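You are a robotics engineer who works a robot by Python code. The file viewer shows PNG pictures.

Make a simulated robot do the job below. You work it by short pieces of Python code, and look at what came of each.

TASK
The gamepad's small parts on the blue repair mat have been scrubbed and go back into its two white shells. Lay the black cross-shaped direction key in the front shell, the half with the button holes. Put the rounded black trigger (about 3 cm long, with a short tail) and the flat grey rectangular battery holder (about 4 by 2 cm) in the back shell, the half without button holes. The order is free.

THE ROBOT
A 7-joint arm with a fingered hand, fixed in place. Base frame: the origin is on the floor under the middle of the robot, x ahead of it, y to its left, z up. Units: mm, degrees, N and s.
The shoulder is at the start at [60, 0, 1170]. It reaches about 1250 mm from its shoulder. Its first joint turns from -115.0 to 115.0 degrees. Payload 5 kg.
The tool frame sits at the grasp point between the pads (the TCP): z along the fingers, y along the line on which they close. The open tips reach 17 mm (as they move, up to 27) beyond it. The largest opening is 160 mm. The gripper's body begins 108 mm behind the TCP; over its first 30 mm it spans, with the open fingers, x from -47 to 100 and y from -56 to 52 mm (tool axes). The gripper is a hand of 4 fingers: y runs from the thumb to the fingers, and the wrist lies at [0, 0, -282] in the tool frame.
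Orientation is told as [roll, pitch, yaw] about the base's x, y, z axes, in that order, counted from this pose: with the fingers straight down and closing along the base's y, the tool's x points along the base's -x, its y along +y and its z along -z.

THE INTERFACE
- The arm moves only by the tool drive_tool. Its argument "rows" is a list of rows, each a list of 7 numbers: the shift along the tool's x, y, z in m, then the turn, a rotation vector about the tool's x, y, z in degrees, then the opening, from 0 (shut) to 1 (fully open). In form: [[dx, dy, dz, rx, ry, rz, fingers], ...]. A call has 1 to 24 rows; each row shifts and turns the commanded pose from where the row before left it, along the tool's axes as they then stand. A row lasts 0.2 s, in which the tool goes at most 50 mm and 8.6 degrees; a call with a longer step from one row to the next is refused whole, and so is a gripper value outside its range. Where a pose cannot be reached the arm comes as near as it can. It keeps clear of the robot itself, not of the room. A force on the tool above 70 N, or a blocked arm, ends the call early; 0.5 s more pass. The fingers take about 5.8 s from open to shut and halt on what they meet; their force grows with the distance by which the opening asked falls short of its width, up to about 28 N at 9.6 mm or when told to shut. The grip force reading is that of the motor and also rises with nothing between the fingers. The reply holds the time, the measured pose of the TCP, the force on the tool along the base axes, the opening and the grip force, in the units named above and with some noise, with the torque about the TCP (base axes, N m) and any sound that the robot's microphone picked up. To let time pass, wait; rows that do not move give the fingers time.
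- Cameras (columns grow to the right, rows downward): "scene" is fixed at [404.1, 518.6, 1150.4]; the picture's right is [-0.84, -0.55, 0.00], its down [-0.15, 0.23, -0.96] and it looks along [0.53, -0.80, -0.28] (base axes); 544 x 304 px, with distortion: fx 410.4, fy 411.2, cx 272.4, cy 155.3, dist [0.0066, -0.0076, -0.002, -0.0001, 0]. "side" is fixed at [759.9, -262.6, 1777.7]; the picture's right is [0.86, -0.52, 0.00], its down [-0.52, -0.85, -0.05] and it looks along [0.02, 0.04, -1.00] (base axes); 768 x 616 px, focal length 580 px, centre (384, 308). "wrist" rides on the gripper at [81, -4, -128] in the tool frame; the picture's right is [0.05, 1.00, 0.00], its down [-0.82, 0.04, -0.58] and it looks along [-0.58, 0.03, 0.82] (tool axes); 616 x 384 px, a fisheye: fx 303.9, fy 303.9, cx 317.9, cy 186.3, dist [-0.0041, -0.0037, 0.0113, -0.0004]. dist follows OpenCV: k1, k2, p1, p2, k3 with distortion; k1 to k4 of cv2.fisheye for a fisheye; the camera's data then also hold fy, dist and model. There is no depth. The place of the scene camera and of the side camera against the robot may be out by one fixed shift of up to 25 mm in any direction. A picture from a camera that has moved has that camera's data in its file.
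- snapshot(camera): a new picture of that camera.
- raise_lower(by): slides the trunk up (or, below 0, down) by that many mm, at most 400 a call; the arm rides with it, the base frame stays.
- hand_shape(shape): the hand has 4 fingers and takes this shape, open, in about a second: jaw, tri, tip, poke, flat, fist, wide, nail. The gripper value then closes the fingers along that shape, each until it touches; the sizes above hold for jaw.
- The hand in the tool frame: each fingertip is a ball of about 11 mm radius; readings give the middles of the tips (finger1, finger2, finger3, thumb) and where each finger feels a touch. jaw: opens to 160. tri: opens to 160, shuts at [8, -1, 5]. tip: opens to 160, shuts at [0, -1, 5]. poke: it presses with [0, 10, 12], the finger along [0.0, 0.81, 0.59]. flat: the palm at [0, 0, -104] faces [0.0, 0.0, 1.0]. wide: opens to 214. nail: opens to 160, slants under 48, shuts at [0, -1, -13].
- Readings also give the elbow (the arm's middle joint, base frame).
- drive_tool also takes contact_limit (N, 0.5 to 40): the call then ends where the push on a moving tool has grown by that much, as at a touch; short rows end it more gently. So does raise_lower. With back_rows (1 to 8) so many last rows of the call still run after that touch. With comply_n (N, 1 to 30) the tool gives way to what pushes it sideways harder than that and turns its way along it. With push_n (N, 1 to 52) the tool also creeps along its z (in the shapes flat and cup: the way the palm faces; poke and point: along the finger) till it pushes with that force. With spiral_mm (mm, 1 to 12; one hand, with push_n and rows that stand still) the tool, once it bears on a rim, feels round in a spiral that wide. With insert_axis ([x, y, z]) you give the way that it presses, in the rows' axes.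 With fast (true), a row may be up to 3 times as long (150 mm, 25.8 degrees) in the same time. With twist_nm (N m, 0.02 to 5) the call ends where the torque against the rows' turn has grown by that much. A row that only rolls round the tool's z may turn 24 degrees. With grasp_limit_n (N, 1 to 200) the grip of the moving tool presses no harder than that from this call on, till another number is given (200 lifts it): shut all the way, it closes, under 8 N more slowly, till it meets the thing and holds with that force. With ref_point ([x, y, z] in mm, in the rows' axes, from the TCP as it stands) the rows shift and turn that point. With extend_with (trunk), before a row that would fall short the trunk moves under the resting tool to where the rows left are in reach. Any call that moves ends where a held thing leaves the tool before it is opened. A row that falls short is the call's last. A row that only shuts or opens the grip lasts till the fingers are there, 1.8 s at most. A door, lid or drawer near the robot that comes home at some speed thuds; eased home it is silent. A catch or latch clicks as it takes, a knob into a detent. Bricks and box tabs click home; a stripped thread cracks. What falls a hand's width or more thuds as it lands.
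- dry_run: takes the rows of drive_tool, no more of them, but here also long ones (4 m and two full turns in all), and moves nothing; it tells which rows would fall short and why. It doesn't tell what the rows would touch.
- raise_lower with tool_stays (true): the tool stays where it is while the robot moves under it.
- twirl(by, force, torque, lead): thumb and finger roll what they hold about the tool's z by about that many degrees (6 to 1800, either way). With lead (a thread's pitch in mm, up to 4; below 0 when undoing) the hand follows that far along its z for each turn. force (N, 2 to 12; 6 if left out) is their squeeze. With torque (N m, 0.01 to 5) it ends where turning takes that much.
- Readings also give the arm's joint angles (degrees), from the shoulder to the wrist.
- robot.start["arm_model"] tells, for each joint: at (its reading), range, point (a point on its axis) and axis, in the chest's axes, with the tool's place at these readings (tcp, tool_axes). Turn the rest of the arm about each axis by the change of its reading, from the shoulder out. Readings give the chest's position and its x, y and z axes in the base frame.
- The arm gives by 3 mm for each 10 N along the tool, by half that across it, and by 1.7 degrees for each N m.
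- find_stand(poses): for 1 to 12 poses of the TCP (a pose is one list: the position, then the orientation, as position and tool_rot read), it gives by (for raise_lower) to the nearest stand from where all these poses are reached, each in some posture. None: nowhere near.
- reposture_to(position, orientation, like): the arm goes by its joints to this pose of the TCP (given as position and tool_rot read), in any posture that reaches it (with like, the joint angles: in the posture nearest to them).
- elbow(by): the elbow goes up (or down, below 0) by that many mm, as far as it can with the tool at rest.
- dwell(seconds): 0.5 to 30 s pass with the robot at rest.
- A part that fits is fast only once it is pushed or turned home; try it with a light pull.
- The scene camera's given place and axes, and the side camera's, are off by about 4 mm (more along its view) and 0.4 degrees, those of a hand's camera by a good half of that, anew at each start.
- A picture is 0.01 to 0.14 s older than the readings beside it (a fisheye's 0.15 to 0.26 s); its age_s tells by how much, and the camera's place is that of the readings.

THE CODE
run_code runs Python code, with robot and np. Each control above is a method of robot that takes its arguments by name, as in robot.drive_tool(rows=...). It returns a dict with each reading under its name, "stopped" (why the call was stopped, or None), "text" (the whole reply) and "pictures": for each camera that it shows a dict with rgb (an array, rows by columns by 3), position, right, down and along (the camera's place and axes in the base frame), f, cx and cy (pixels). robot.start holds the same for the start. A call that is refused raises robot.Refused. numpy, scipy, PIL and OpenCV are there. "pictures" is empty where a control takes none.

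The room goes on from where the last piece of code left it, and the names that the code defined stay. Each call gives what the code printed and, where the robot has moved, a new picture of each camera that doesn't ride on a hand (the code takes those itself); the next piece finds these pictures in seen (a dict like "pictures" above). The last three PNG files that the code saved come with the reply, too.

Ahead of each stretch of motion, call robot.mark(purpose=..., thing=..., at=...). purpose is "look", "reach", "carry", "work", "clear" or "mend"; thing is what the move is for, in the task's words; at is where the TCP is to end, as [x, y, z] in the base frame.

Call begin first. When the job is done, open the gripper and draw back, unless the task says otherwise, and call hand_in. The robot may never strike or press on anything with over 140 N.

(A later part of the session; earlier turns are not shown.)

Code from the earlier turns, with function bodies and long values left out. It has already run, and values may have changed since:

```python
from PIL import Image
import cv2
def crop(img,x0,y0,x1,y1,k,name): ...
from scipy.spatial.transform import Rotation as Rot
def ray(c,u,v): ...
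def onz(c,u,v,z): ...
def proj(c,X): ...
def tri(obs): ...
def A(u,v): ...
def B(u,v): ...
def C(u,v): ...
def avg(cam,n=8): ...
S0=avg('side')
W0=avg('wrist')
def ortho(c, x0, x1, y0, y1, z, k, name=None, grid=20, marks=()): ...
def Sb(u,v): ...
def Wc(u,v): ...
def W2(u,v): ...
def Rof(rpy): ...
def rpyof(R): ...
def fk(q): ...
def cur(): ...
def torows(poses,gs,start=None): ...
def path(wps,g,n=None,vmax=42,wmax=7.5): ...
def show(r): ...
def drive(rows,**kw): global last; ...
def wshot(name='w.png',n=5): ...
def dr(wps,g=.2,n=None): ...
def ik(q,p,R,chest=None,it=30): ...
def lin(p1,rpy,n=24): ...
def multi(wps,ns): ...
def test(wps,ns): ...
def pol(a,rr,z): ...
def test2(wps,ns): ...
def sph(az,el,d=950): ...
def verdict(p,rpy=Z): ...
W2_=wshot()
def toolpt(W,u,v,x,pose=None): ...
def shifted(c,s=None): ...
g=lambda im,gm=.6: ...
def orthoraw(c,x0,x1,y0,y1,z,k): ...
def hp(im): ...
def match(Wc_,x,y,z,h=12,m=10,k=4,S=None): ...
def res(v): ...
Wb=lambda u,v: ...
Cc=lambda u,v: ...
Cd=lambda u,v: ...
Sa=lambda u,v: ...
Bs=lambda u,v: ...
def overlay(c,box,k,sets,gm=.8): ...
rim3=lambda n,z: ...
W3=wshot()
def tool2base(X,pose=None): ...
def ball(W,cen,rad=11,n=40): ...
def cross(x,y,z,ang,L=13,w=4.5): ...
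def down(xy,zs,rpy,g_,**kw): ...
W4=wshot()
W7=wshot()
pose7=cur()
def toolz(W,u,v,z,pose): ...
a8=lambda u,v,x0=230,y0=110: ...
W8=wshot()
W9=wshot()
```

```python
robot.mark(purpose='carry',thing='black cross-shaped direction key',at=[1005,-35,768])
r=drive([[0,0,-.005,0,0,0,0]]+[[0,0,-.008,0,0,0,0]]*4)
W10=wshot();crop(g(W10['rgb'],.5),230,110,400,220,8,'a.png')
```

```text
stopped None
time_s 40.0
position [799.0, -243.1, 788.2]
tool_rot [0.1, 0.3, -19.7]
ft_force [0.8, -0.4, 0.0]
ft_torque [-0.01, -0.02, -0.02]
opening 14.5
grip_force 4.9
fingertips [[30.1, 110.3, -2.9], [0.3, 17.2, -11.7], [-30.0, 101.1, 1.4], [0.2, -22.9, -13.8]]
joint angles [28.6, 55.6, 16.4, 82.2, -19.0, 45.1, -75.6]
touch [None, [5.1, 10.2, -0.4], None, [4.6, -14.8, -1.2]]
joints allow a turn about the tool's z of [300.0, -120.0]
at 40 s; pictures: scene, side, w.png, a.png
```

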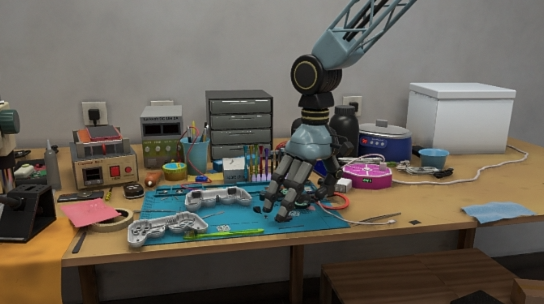

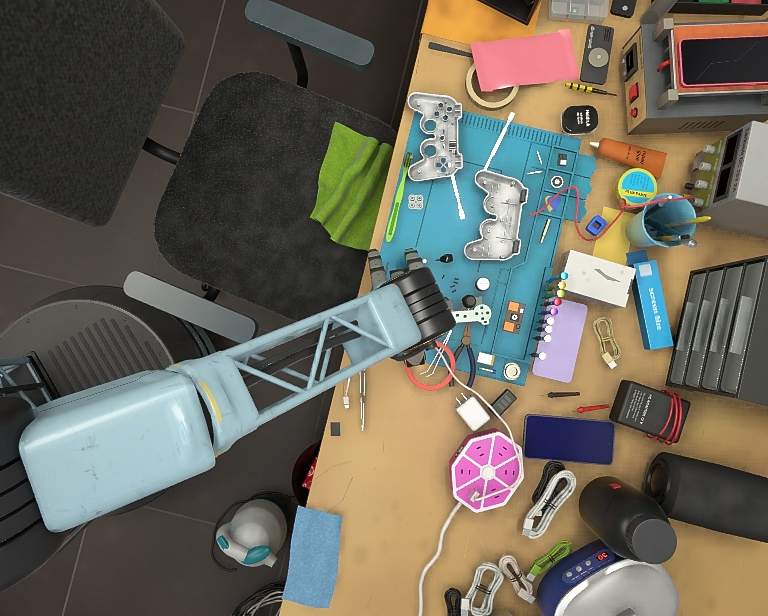

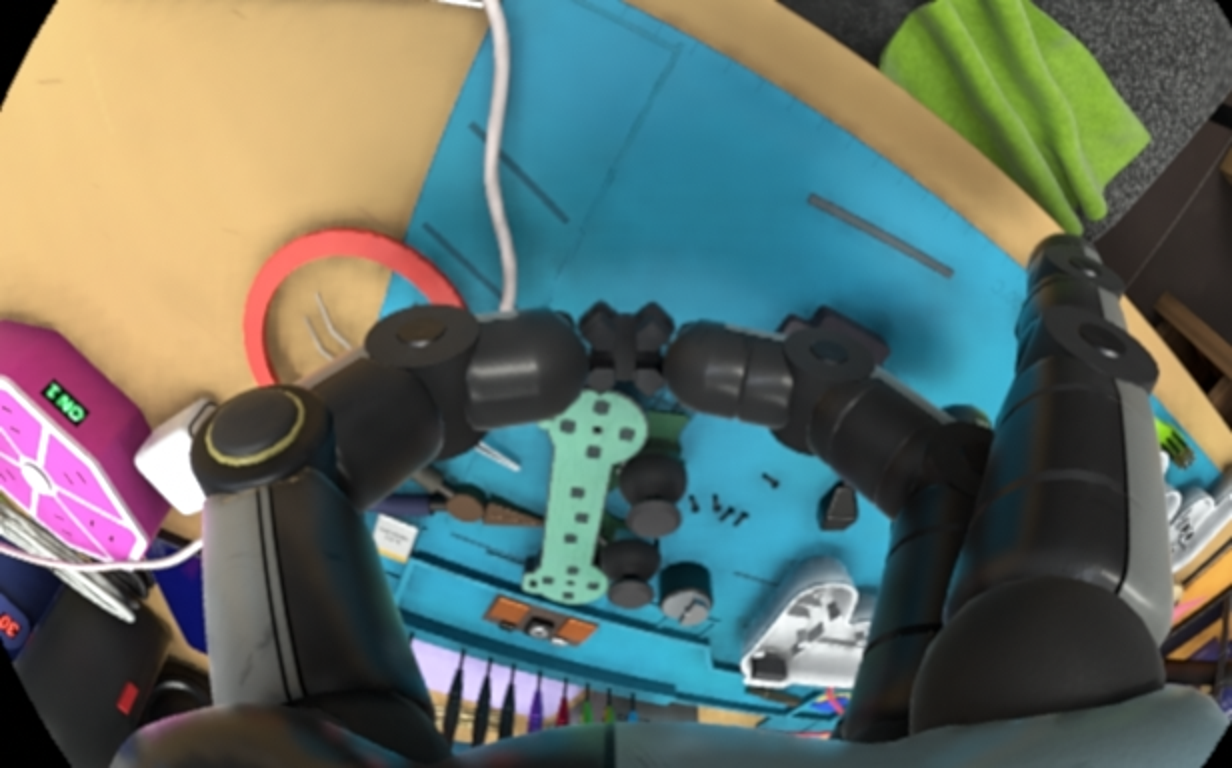

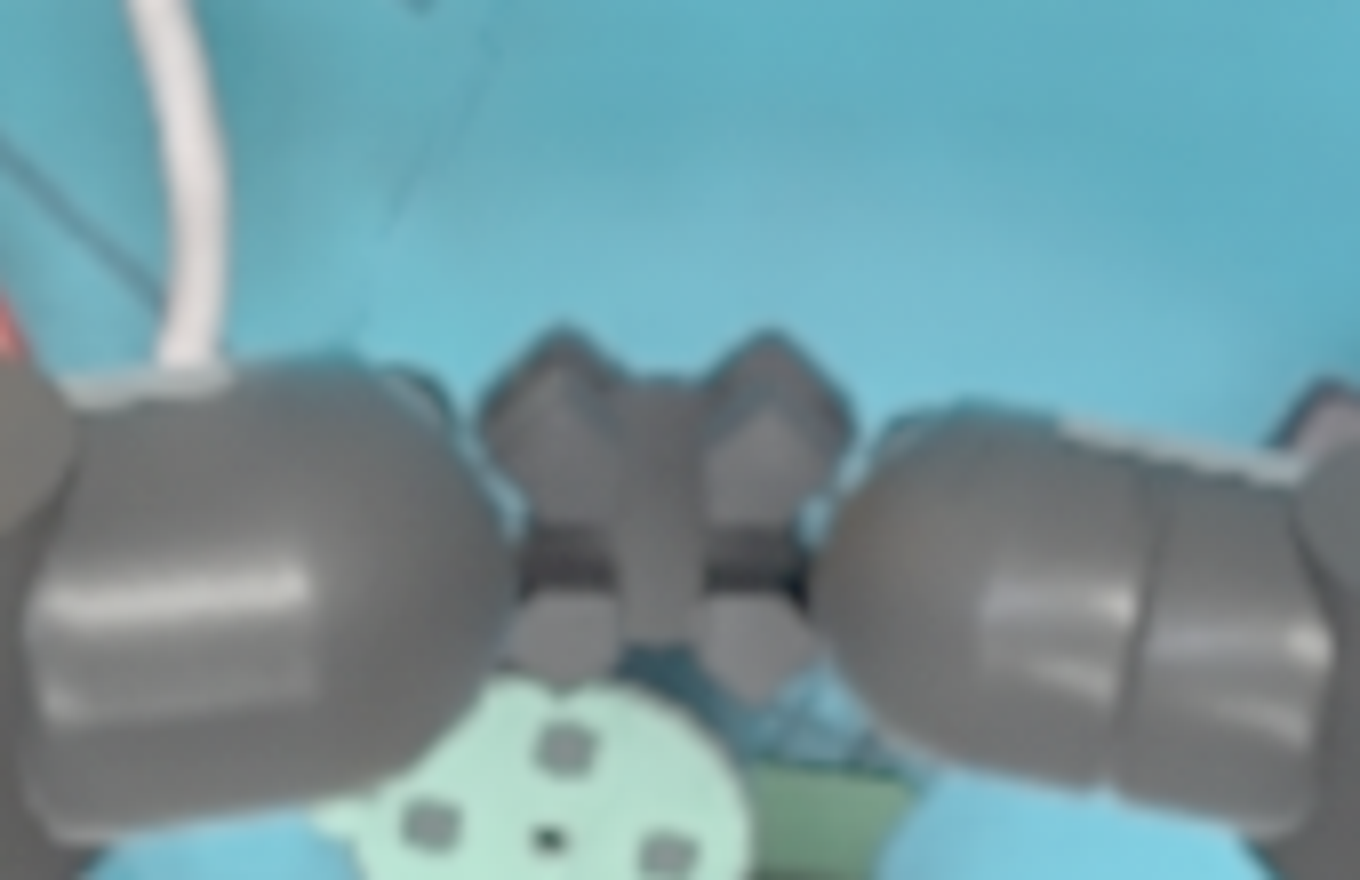

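```python
ZM=754.;SH=np.array([-6,9,-3.5]);Ss=shifted(S0)
fr_px=[(80,90),(90,62),(120,46),(200,55),(320,66),(355,85),(372,110),(400,113),(402,195),(380,205),(380,300),(382,405),(403,413),(405,500),(375,507),(355,535),(320,547),(220,565),(125,576),(95,565),(80,535),(88,503),(120,480),(165,462),(175,437),(158,410),(157,370),(175,335),(210,320),(240,318),(242,300),(225,292),(190,290),(160,268),(151,235),(160,200),(172,185),(160,163),(115,142),(88,120)]
bk_px=[(482,570),(495,532),(530,514),(640,542),(730,567),(760,592),(770,615),(800,622),(787,708),(762,712),(735,920),(755,930),(743,1015),(715,1020),(690,1042),(655,1052),(460,1050),(428,1032),(417,1000),(430,968),(470,945),(520,925),(512,880),(520,840),(550,812),(605,803),(610,790),(595,778),(555,765),(533,725),(540,685),(563,660),(555,640),(505,610)]
def dens(P_,closed=True,step=2):
    P_=np.array(P_,float);out=[]
    for a,b in zip(P_,np.roll(P_,-1,0) if closed else P_[1:]):
        n=max(1,int(np.linalg.norm(b-a)/step));out+=[a+(b-a)*t for t in np.arange(n+1)/n]
    return np.array(out)
sa=lambda p,h:onz(*Sa(*p),ZM+h)
def world():
    global FR,BK,OTH
    FR=dens([sa(p,18) for p in fr_px]);BK=dens([sa(p,22) for p in bk_px])
    t=np.linspace(0,6.28,100);tc=onz(Ss,492,83,ZM+20)
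    OTH=np.vstack([tc+np.c_[46*np.cos(t),46*np.sin(t),0*t],dens([sa((85,410),19),sa((72,490),19)],False),dens([sa((72,490),9),onz(Ss,389,240,ZM+9)],False),dens([sa((345,540),3),sa((405,800),3)],False),dens([sa((540,510),3),sa((708,170),3)],False),[sa((147,517),10),sa((140,117),10),sa((348,397),12),sa((345,232),12)],dens([sa(p,10) for p in [(325,340),(365,340),(365,385),(325,385)]])])
world()
from scipy.spatial import cKDTree
def handpts(w=14.5,rel=8):
    L=[]
    def cap(a,b,r0,r1,n=5):
        for t in np.linspace(0,1,n):L.append([*(np.array(a)*(1-t)+np.array(b)*t),r0*(1-t)+r1*t])
    for o in [w,w+rel]:
        f=o/2+10.3;th=-o/2-13.5-(2 if o==w else 0)
        cap((0,f,-11.7),(0,f+24,-24.5),11,12.5);cap((0,f+24,-24.5),(0,f+44,-62),12.5,13)
        cap((0,th,-13.8),(0,th-24,-27),12.5,14);cap((0,th-24,-27),(0,th-46,-60),14,15)
        for s in(-1,1):L+= [[s*6,f+24,-24.5,12],[s*7,th-24,-27,13],[s*6,f-7,-1,1],[s*6,th+8,-1,1]]
    for x,tp_ in [(30,(110,-3)),(-30,(101,1.5)),(30,(124,-13)),(-30,(124,-13)),(-30,(112,-5))]:
        cap((x,*tp_),(x,tp_[0]*.6+29,tp_[1]*.6-23),11,12.5,4);cap((x,tp_[0]*.6+29,tp_[1]*.6-23),(x,73,-62),12.5,13,4)
    return np.array(L)
def lowest(H,obs,xy,R,held,m=2.5):
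    # lowest height of the held point over the mat
    Q=(H[:,:3]-held)@R.T;Q[:,:2]+=xy;rr=H[:,3]+m
    z=np.max(ZM+rr-Q[:,2])
    d2=((Q[:,None,:2]-obs[None,:,:2])**2).sum(2);k=rr[:,None]**2-d2
    zz=np.where(k>0,obs[None,:,2]+np.sqrt(np.maximum(k,0))-Q[:,None,2],-1e9)
    return max(z,zz.max())-ZM
def wristd(p,R): return np.linalg.norm(p-282*R[:,2]-[60,0,1120])
def Rty(yaw,roll,lean): return Rof([0,0,yaw])@Rot.from_euler('XY',[-roll,-lean],degrees=True).as_matrix()
H=handpts();obs=np.vstack([FR,BK,OTH]);held=np.array([0,-2.5,0])
print(Rty(0,5,0)@[0,100,0],Rty(0,0,10)@[0,0,100])
for n,px in dict(seat=(291,478),in8=(291,452),in15=(291,428),in25=(291,395),handle=(215,490),left=(195,125),faceb=(288,160)).items():
    xy=sa(px,3)[:2];best=[]
    for yaw in range(-140,91,6):
        for roll in [-8,-4,0,4,8,12]:
            for lean in [0,6]:
                R=Rty(yaw,roll,lean);h=lowest(H,obs,xy,R,held)
                if wristd(np.r_[xy,ZM+h],R)<952:best.append((round(h,1),yaw,roll,lean))
    print(n,xy,sorted(best)[:8])
```

```text
[ 0.  99.6  8.7] [ 17.4   0.  -98.5]
seat [1000.   -49.7] [(np.float64(12.6), -98, 8, 0), (np.float64(13.3), -104, 8, 0), (np.float64(13.3), -98, 8, 6), (np.float64(13.6), -92, 8, 0), (np.float64(13.9), -92, 8, 6), (np.float64(14.4), -104, 4, 6), (np.float64(14.5), -104, 4, 0), (np.float64(14.9), -110, 4, 6)]
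in8 [1004.1  -43. ] [(np.float64(14.1), -80, 8, 0), (np.float64(14.4), -86, 12, 6), (np.float64(14.7), -74, 8, 0), (np.float64(14.8), -86, 8, 0), (np.float64(14.8), 34, 0, 6), (np.float64(15.1), 34, 0, 0), (np.float64(15.2), -134, 4, 0), (np.float64(15.2), -92, 12, 0)]
in15 [1007.8  -36.9] [(np.float64(12.7), -74, 8, 0), (np.float64(13.2), -80, 8, 6), (np.float64(13.8), -80, 8, 0), (np.float64(14.1), 28, 0, 6), (np.float64(14.7), -86, 8, 0), (np.float64(14.7), -80, 12, 0), (np.float64(14.8), -140, 4, 0), (np.float64(14.9), -68, 8, 0)]
in25 [1013.   -28.5] [(np.float64(12.5), -74, 8, 0), (np.float64(12.8), -68, 12, 0), (np.float64(13.0), -50, 8, 6), (np.float64(13.3), -62, 12, 6), (np.float64(13.6), -74, 8, 6), (np.float64(14.2), -56, 8, 6), (np.float64(14.2), -32, 8, 6), (np.float64(14.6), -26, 8, 0)]
handle [978.9 -41.1] [(np.float64(10.4), 88, 4, 6), (np.float64(11.3), 88, 4, 0), (np.float64(12.7), 82, 4, 6), (np.float64(13.6), -86, 4, 0), (np.float64(13.7), 88, 0, 6), (np.float64(14.0), 82, 0, 6), (np.float64(14.1), -86, 4, 6), (np.float64(14.1), 82, 4, 0)]
left [1031.1   55.7] [(np.float64(16.4), 40, 0, 6), (np.float64(16.8), -2, 12, 6), (np.float64(16.8), 4, 12, 6), (np.float64(17.0), -14, 12, 6), (np.float64(17.0), -8, 12, 6), (np.float64(17.3), 34, 0, 6), (np.float64(17.5), 10, 8, 6), (np.float64(17.7), 4, 8, 6)]
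faceb [1049.2   32.3] [(np.float64(14.8), -20, 12, 6), (np.float64(14.9), -26, 12, 6), (np.float64(14.9), -14, 12, 6), (np.float64(16.5), -80, 8, 6), (np.float64(16.5), -74, 8, 6), (np.float64(16.5), -56, 8, 6), (np.float64(16.5), -20, 8, 6), (np.float64(16.6), -68, 8, 6)]
at 40 s; pictures: none, as the robot has not moved
```

```python
Rk=Rty(-96,8,0)
pk=np.array([1000,-49.7,ZM+42])-Rk@held
robot.mark(purpose='carry',thing='black cross-shaped direction key',at=[float(pk[0]),float(pk[1]),767.])
rows=path([([860,-180,816],Rty(-42,3,0)),([960,-85,812],Rty(-80,7,0)),(pk,Rk)],0,n=15)
t=robot.dry_run(rows=rows)['text'];print(t)
if 'every row' in t:
    drive(rows);W11=wshot();pose11=cur()
    a=ortho(W11,920,1100,-110,50,ZM+18,4.5,grid=10,marks=FR[::3,:2]);Image.fromarray(a).save('a.png')
    C3=avg('scene');crop(g(C3['rgb'],.7),110,150,260,255,9,'c.png')
```

```text
every row is in reach
fingertips at the last pose, as now bent (base frame): [[1115.0, -33.0, 815.0], [1018.0, -53.0, 810.0], [1099.0, -92.0, 810.0], [978.0, -49.0, 806.0]]
stopped None
time_s 43.4
position [1001.7, -50.7, 795.9]
tool_rot [8.0, -0.1, -95.9]
ft_force [-0.5, 0.2, 0.5]
ft_torque [-0.03, 0.02, 0.01]
opening 14.5
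grip_force 4.4
fingertips [[30.1, 110.3, -2.9], [0.3, 17.2, -11.7], [-30.0, 101.1, 1.4], [0.2, -22.9, -13.8]]
joint angles [2.5, 68.7, -1.0, 50.4, 0.5, 52.9, 2.9]
touch [None, [4.4, 10.9, -1.6], None, [5.5, -15.6, -1.4]]
joints allow a turn about the tool's z of [190.0, -190.0]
at 43 s; pictures: scene, side, w.png, a.png, c.png
```

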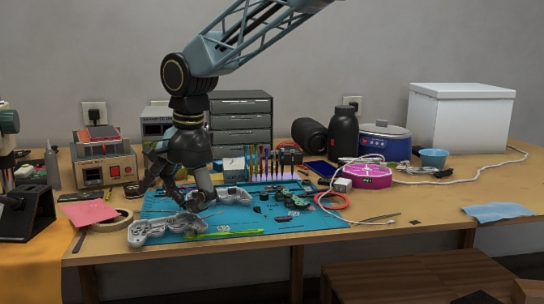

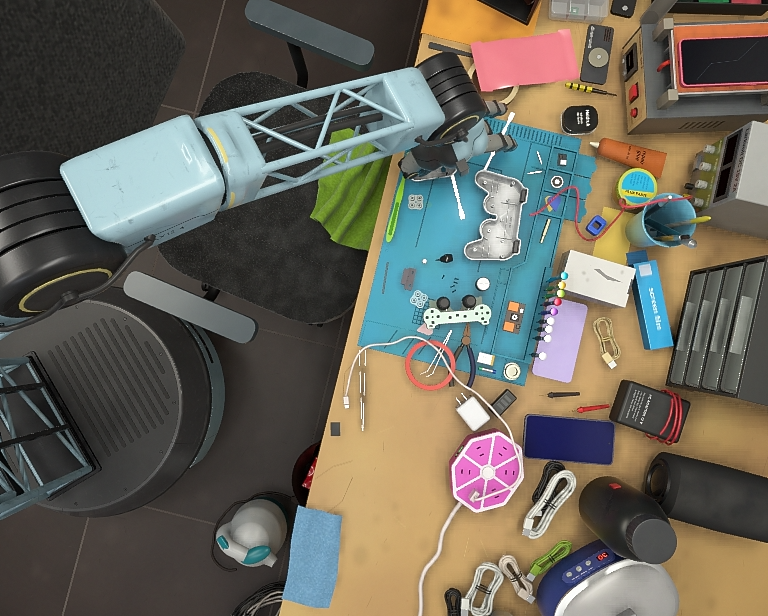

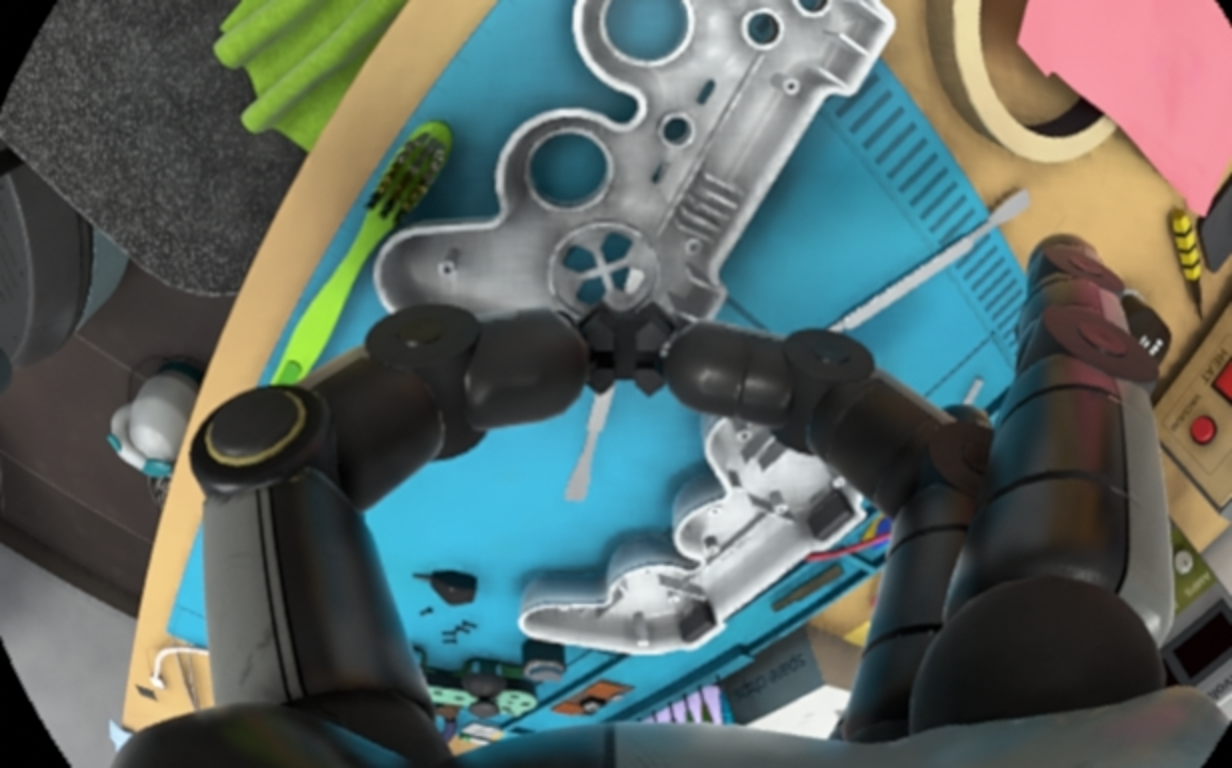

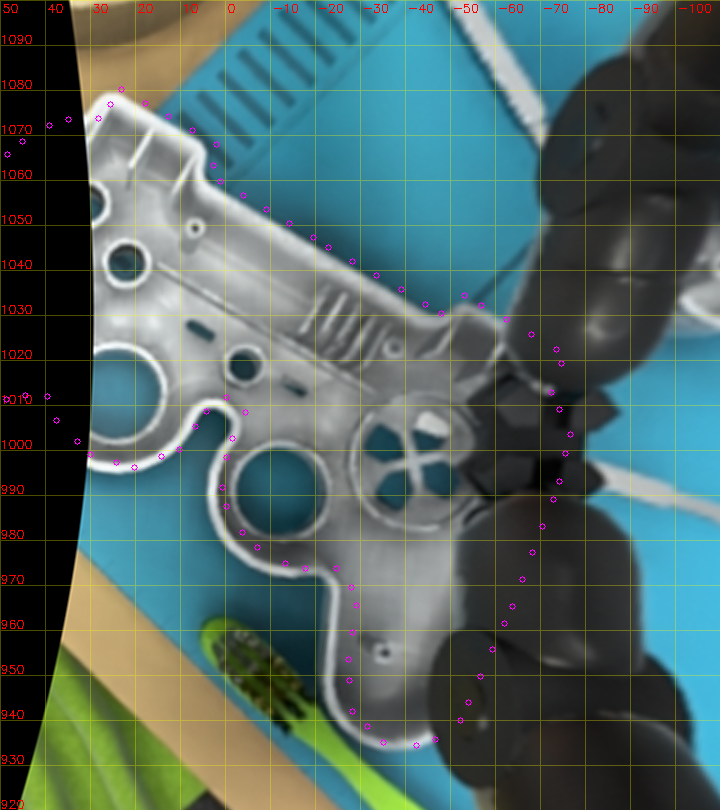

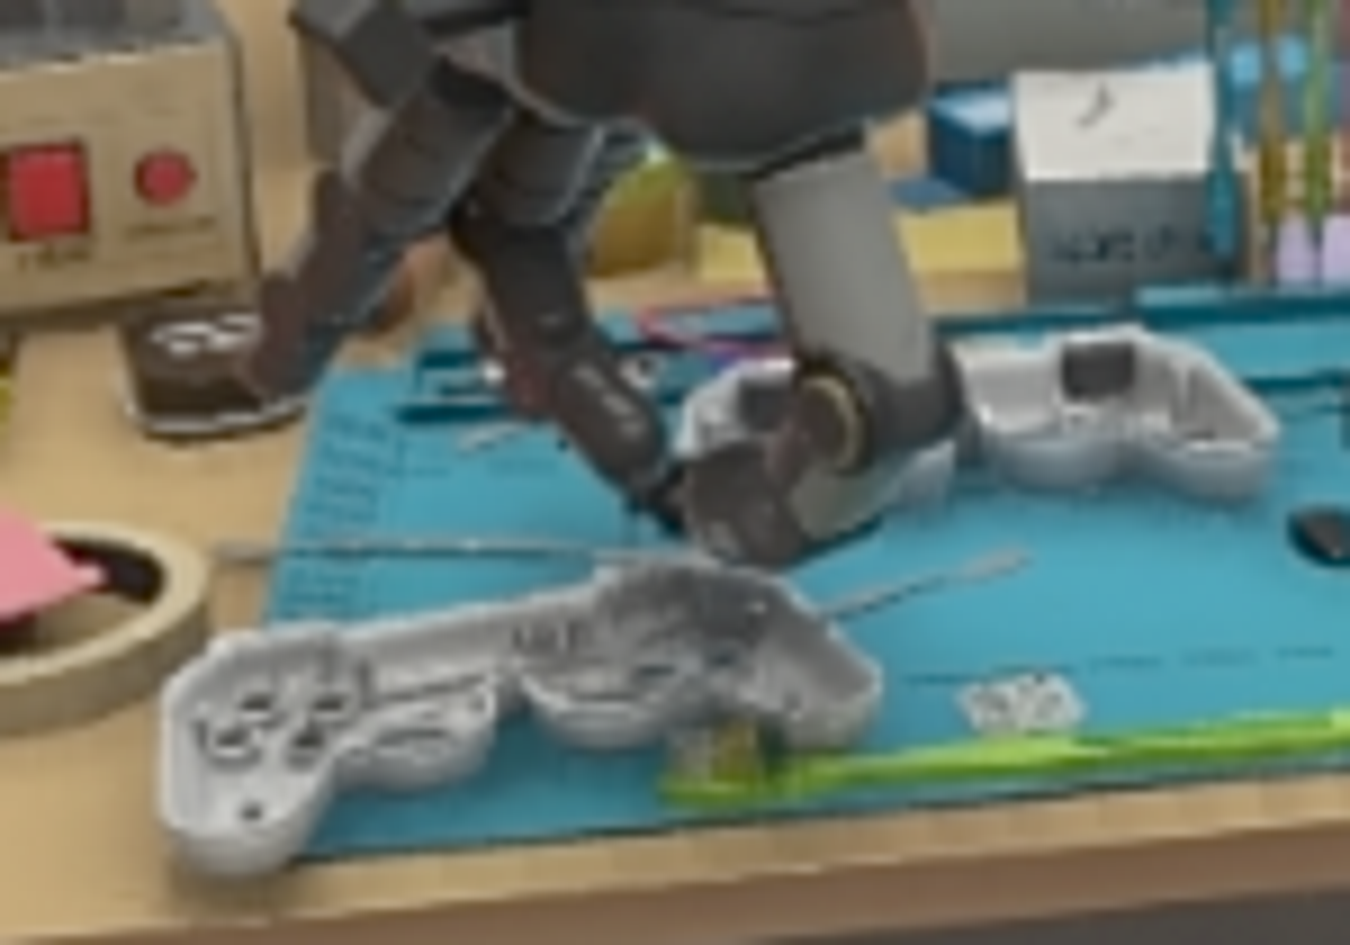

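```python
hk=toolz(W11,*a8(662,505),-2,pose11);seat=onz(W11,*W2(603,270),759);print(hk,seat)
FR2=FR+[-2,1.5,0];obs=np.vstack([FR2,BK,OTH])
print(lowest(H,obs,seat[:2],Rk,held,m=2),lowest(H,obs,seat[:2],Rk,held,m=0))
xy=(seat-Rk@[hk[0],hk[1],0])[:2];print(xy)
robot.mark(purpose='carry',thing='black cross-shaped direction key',at=[float(xy[0]),float(xy[1]),766.])
r=down(xy,[791,786,781,777,774,771.5,769.5,768,767,766],Rk,0,contact_limit=1.5)
W12=wshot();C3=avg('scene');crop(g(C3['rgb'],.7),110,170,240,255,10,'c.png')
```

```text
[-0.1 -1.8 -2. ] [998.  -48.3 759. ]
12.28756298725375 9.782075554820835
[999.8 -48.4]
stopped stopped in row 10: the force on the tool changed by as much as was asked; the commanded pose now lies on the row's line, as far along as the tool got
time_s 46.3
position [1000.3, -50.0, 766.2]
tool_rot [8.1, -0.1, -96.3]
ft_force [-0.1, 0.1, 1.4]
ft_torque [0.0, 0.07, 0.02]
opening 14.5
grip_force 5.2
fingertips [[30.1, 110.3, -2.9], [0.3, 17.2, -11.7], [-30.0, 101.1, 1.4], [0.2, -22.9, -13.8]]
joint angles [2.4, 70.7, -1.1, 50.2, 0.6, 51.1, 3.4]
touch [None, [4.2, 9.7, -1.4], None, [5.5, -15.2, -0.6]]
joints allow a turn about the tool's z of [190.0, -190.0]
stopped in row 10 the force on the tool changed by as much as was asked; the commanded pose now lies on the row's line, as far along as the tool got
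at 46 s; pictures: scene, side, w.png, c.png
```

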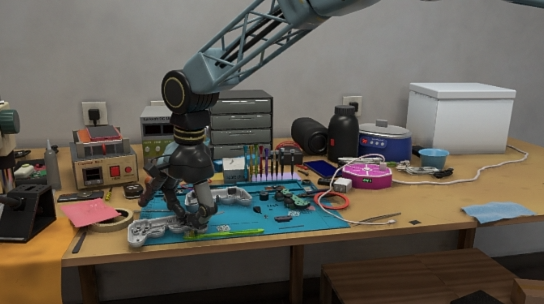

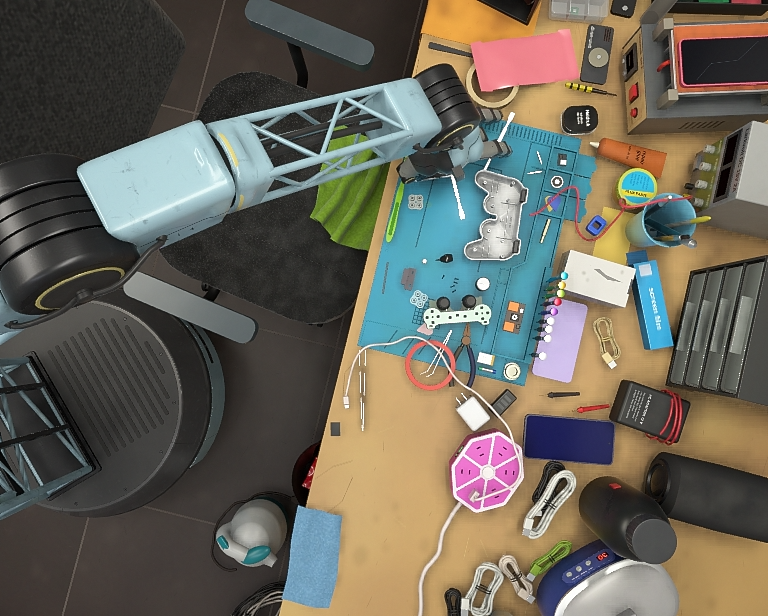

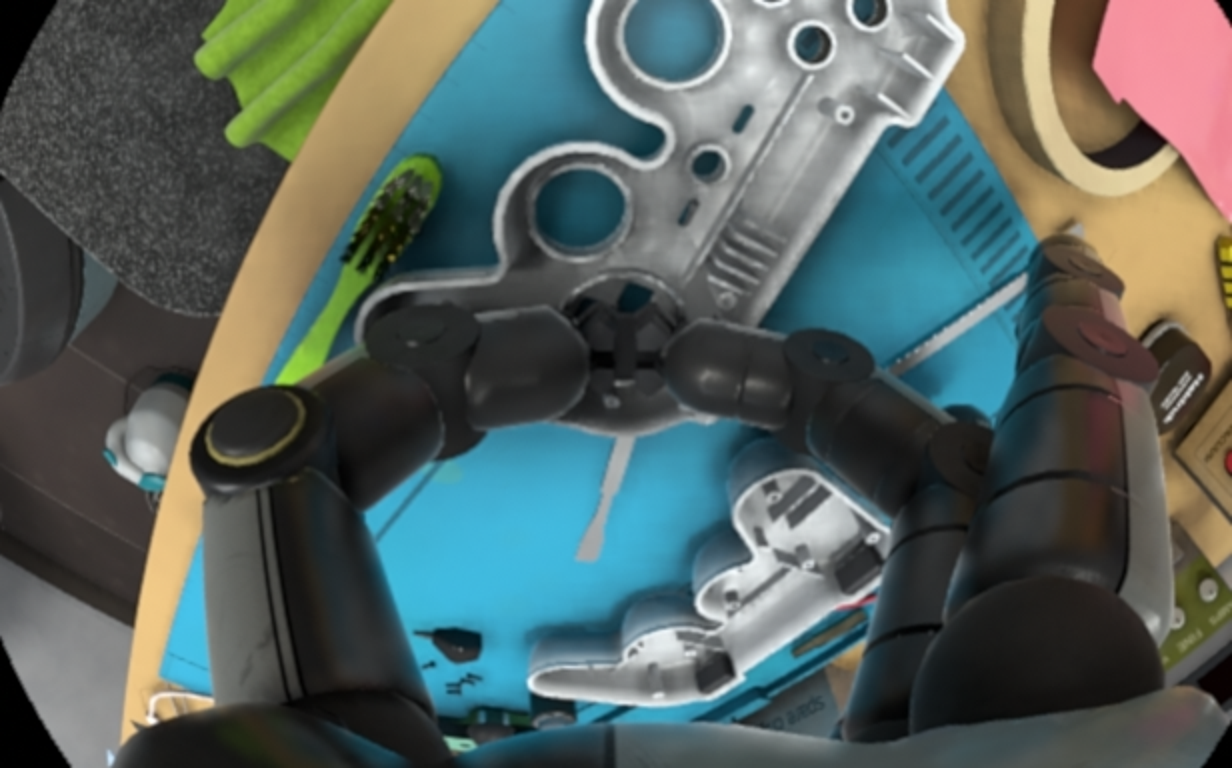

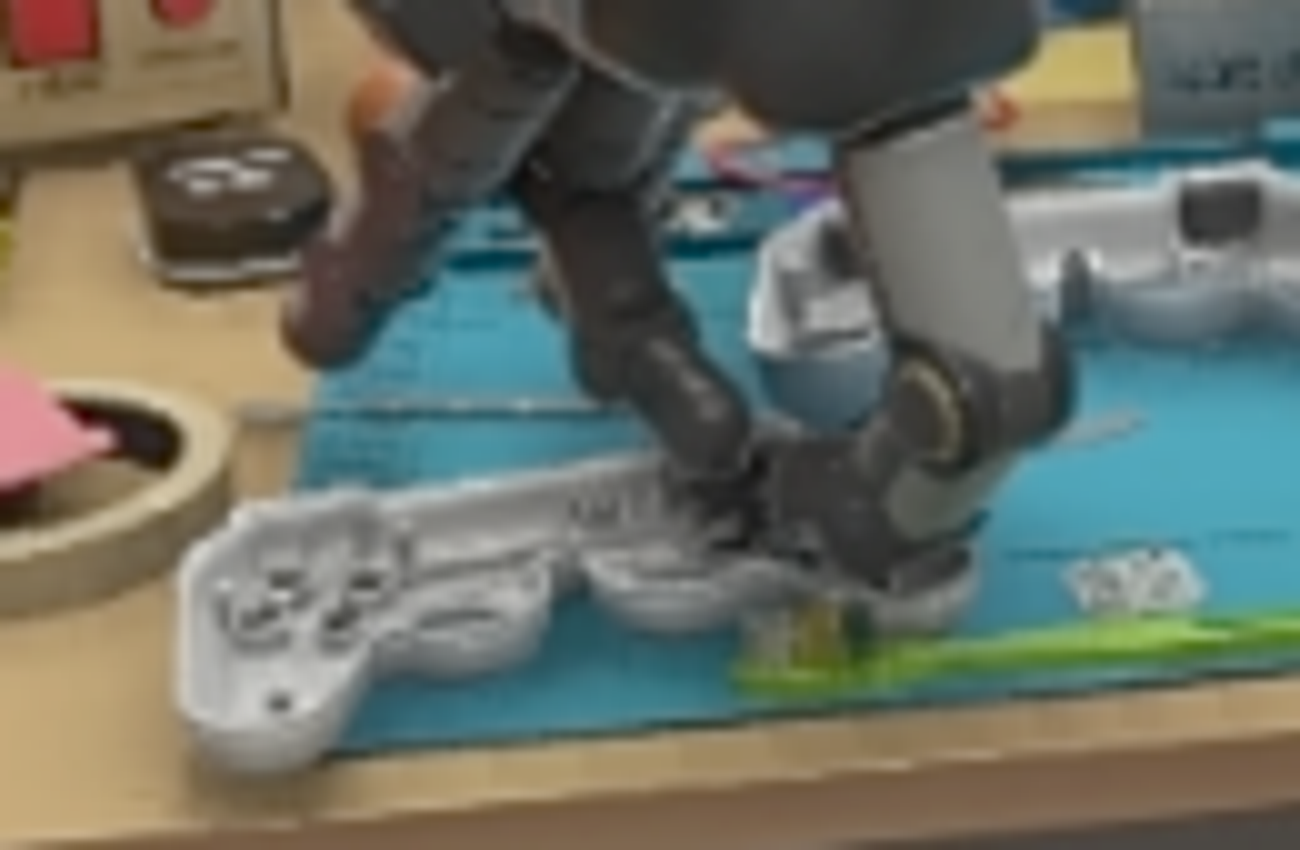

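```python
robot.mark(purpose='clear',thing='black cross-shaped direction key',at=[1000.,-50.,800.])
p,R=cur()
r=drive(torows([(p+[0,0.3,1],R)]*4,[0,21/160,21/160,21/160]))
W13=wshot();crop(g(W13['rgb'],.5),230,110,400,220,8,'a.png')
```

```text
stopped None
time_s 47.9
position [1002.3, -48.9, 766.0]
tool_rot [8.2, -0.1, -96.3]
ft_force [0.5, 0.8, -0.9]
ft_torque [-0.04, 0.02, 0.02]
opening 20.5
grip_force 0.1
fingertips [[30.2, 123.7, -13.8], [-0.5, 21.2, -11.2], [-29.7, 123.6, -15.1], [0.6, -22.9, -14.2]]
joint angles [2.4, 70.6, -1.1, 50.3, 0.6, 51.0, 3.4]
mean force [0.04, -0.02, 0.39]
joints allow a turn about the tool's z of [190.0, -190.0]
at 48 s; pictures: scene, side, w.png, a.png
```

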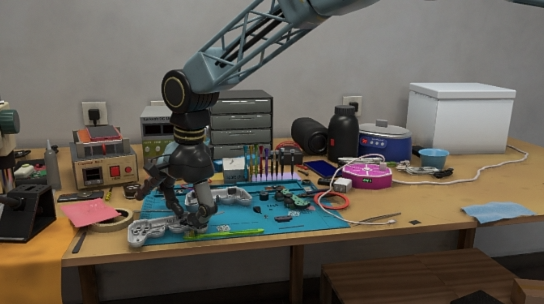

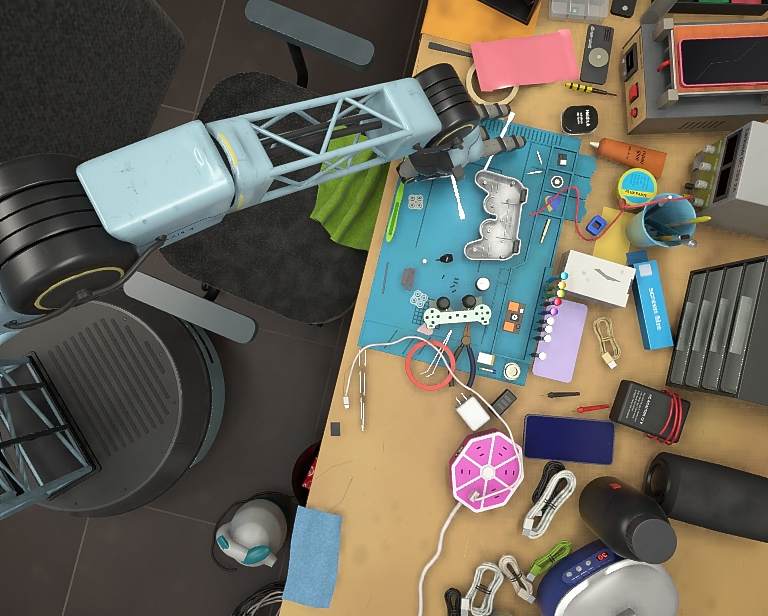

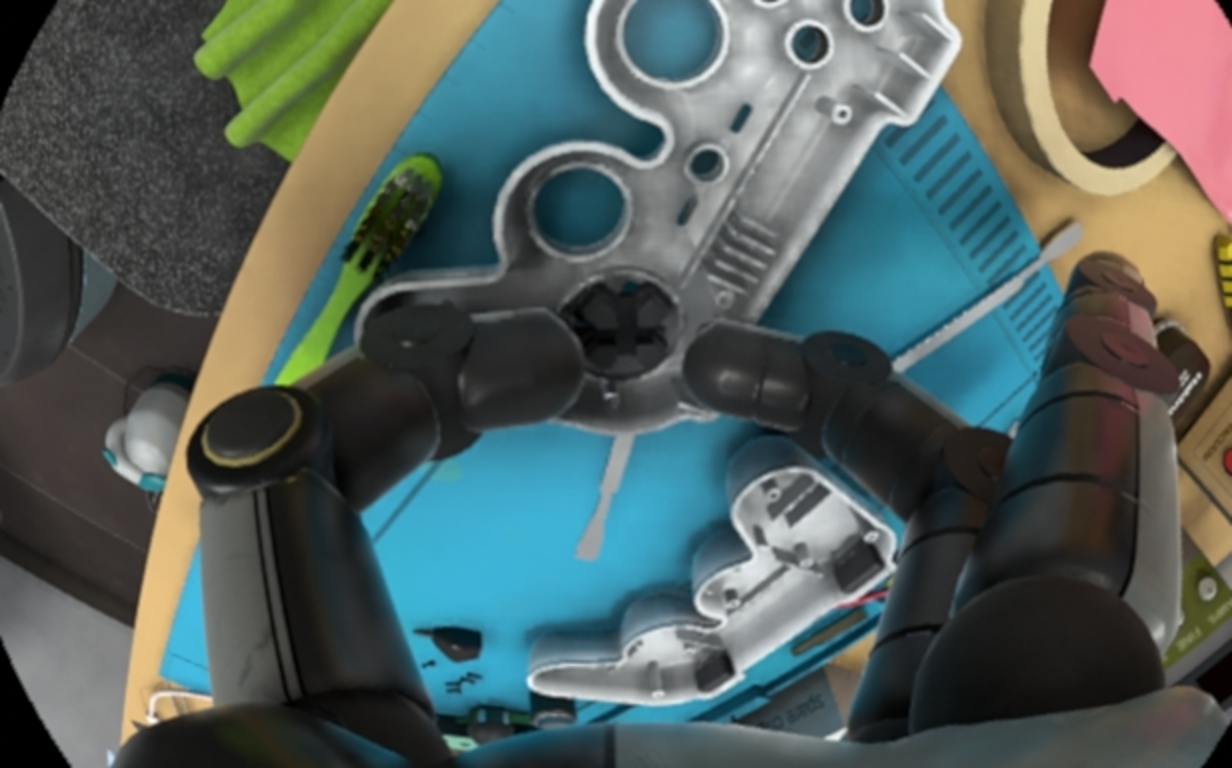

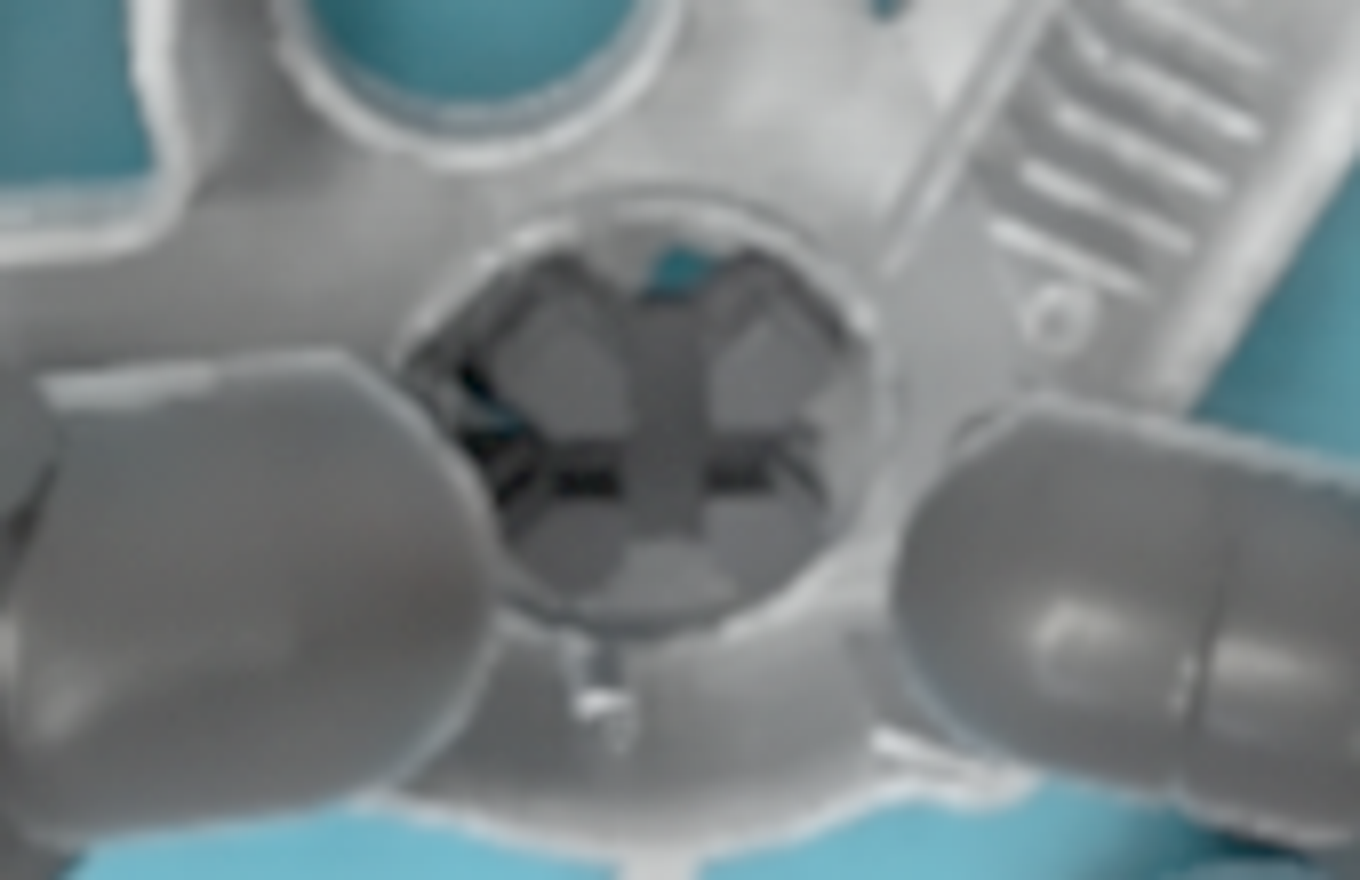

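```python
def view(W,cen,half,n=420,gm=.5):
    cen=np.array(cen,float);d=cen-W['position'];d/=np.linalg.norm(d);rt=np.cross(d,[0,0,1]);rt/=np.linalg.norm(rt);dn=np.cross(d,rt)
    s=np.linspace(-half,half,n);U,V=np.meshgrid(s,s)
    uv=proj(W,cen+U.reshape(-1,1)*rt+V.reshape(-1,1)*dn).reshape(n,n,2).astype(np.float32)
    print('az',round(np.degrees(np.arctan2(d[1],d[0]))),'el',round(np.degrees(np.arcsin(-d[2]))))
    return cv2.remap(g(W['rgb'],gm),uv[...,0],uv[...,1],cv2.INTER_CUBIC)
tc=[917,-195,760]
Image.fromarray(np.vstack([np.hstack([view(W,tc,25) for W in (W7,W8,W10)]),np.hstack([view(W,tc,25) for W in (W11,W13,Ss)])])).save('a.png')
bc=[1035,-180,765]
Image.fromarray(np.hstack([view(W,bc,85,750,1.2) for W in (W11,W13)])).save('b.png')
Image.fromarray(np.hstack([ortho(Ss,940,1110,-260,-85,ZM+10,4.5,grid=10,marks=BK[::3,:2]),ortho(W13,940,1110,-260,-85,ZM+22,4.5,grid=10,marks=BK[::3,:2])])).save('c.png')
```

```text
az 6 el 36
az 8 el 32
az 7 el 39
az -108 el 34
az -108 el 29
az 20 el 80
az -78 el 36
az -78 el 31
at 48 s; pictures: a.png, b.png, c.png
```

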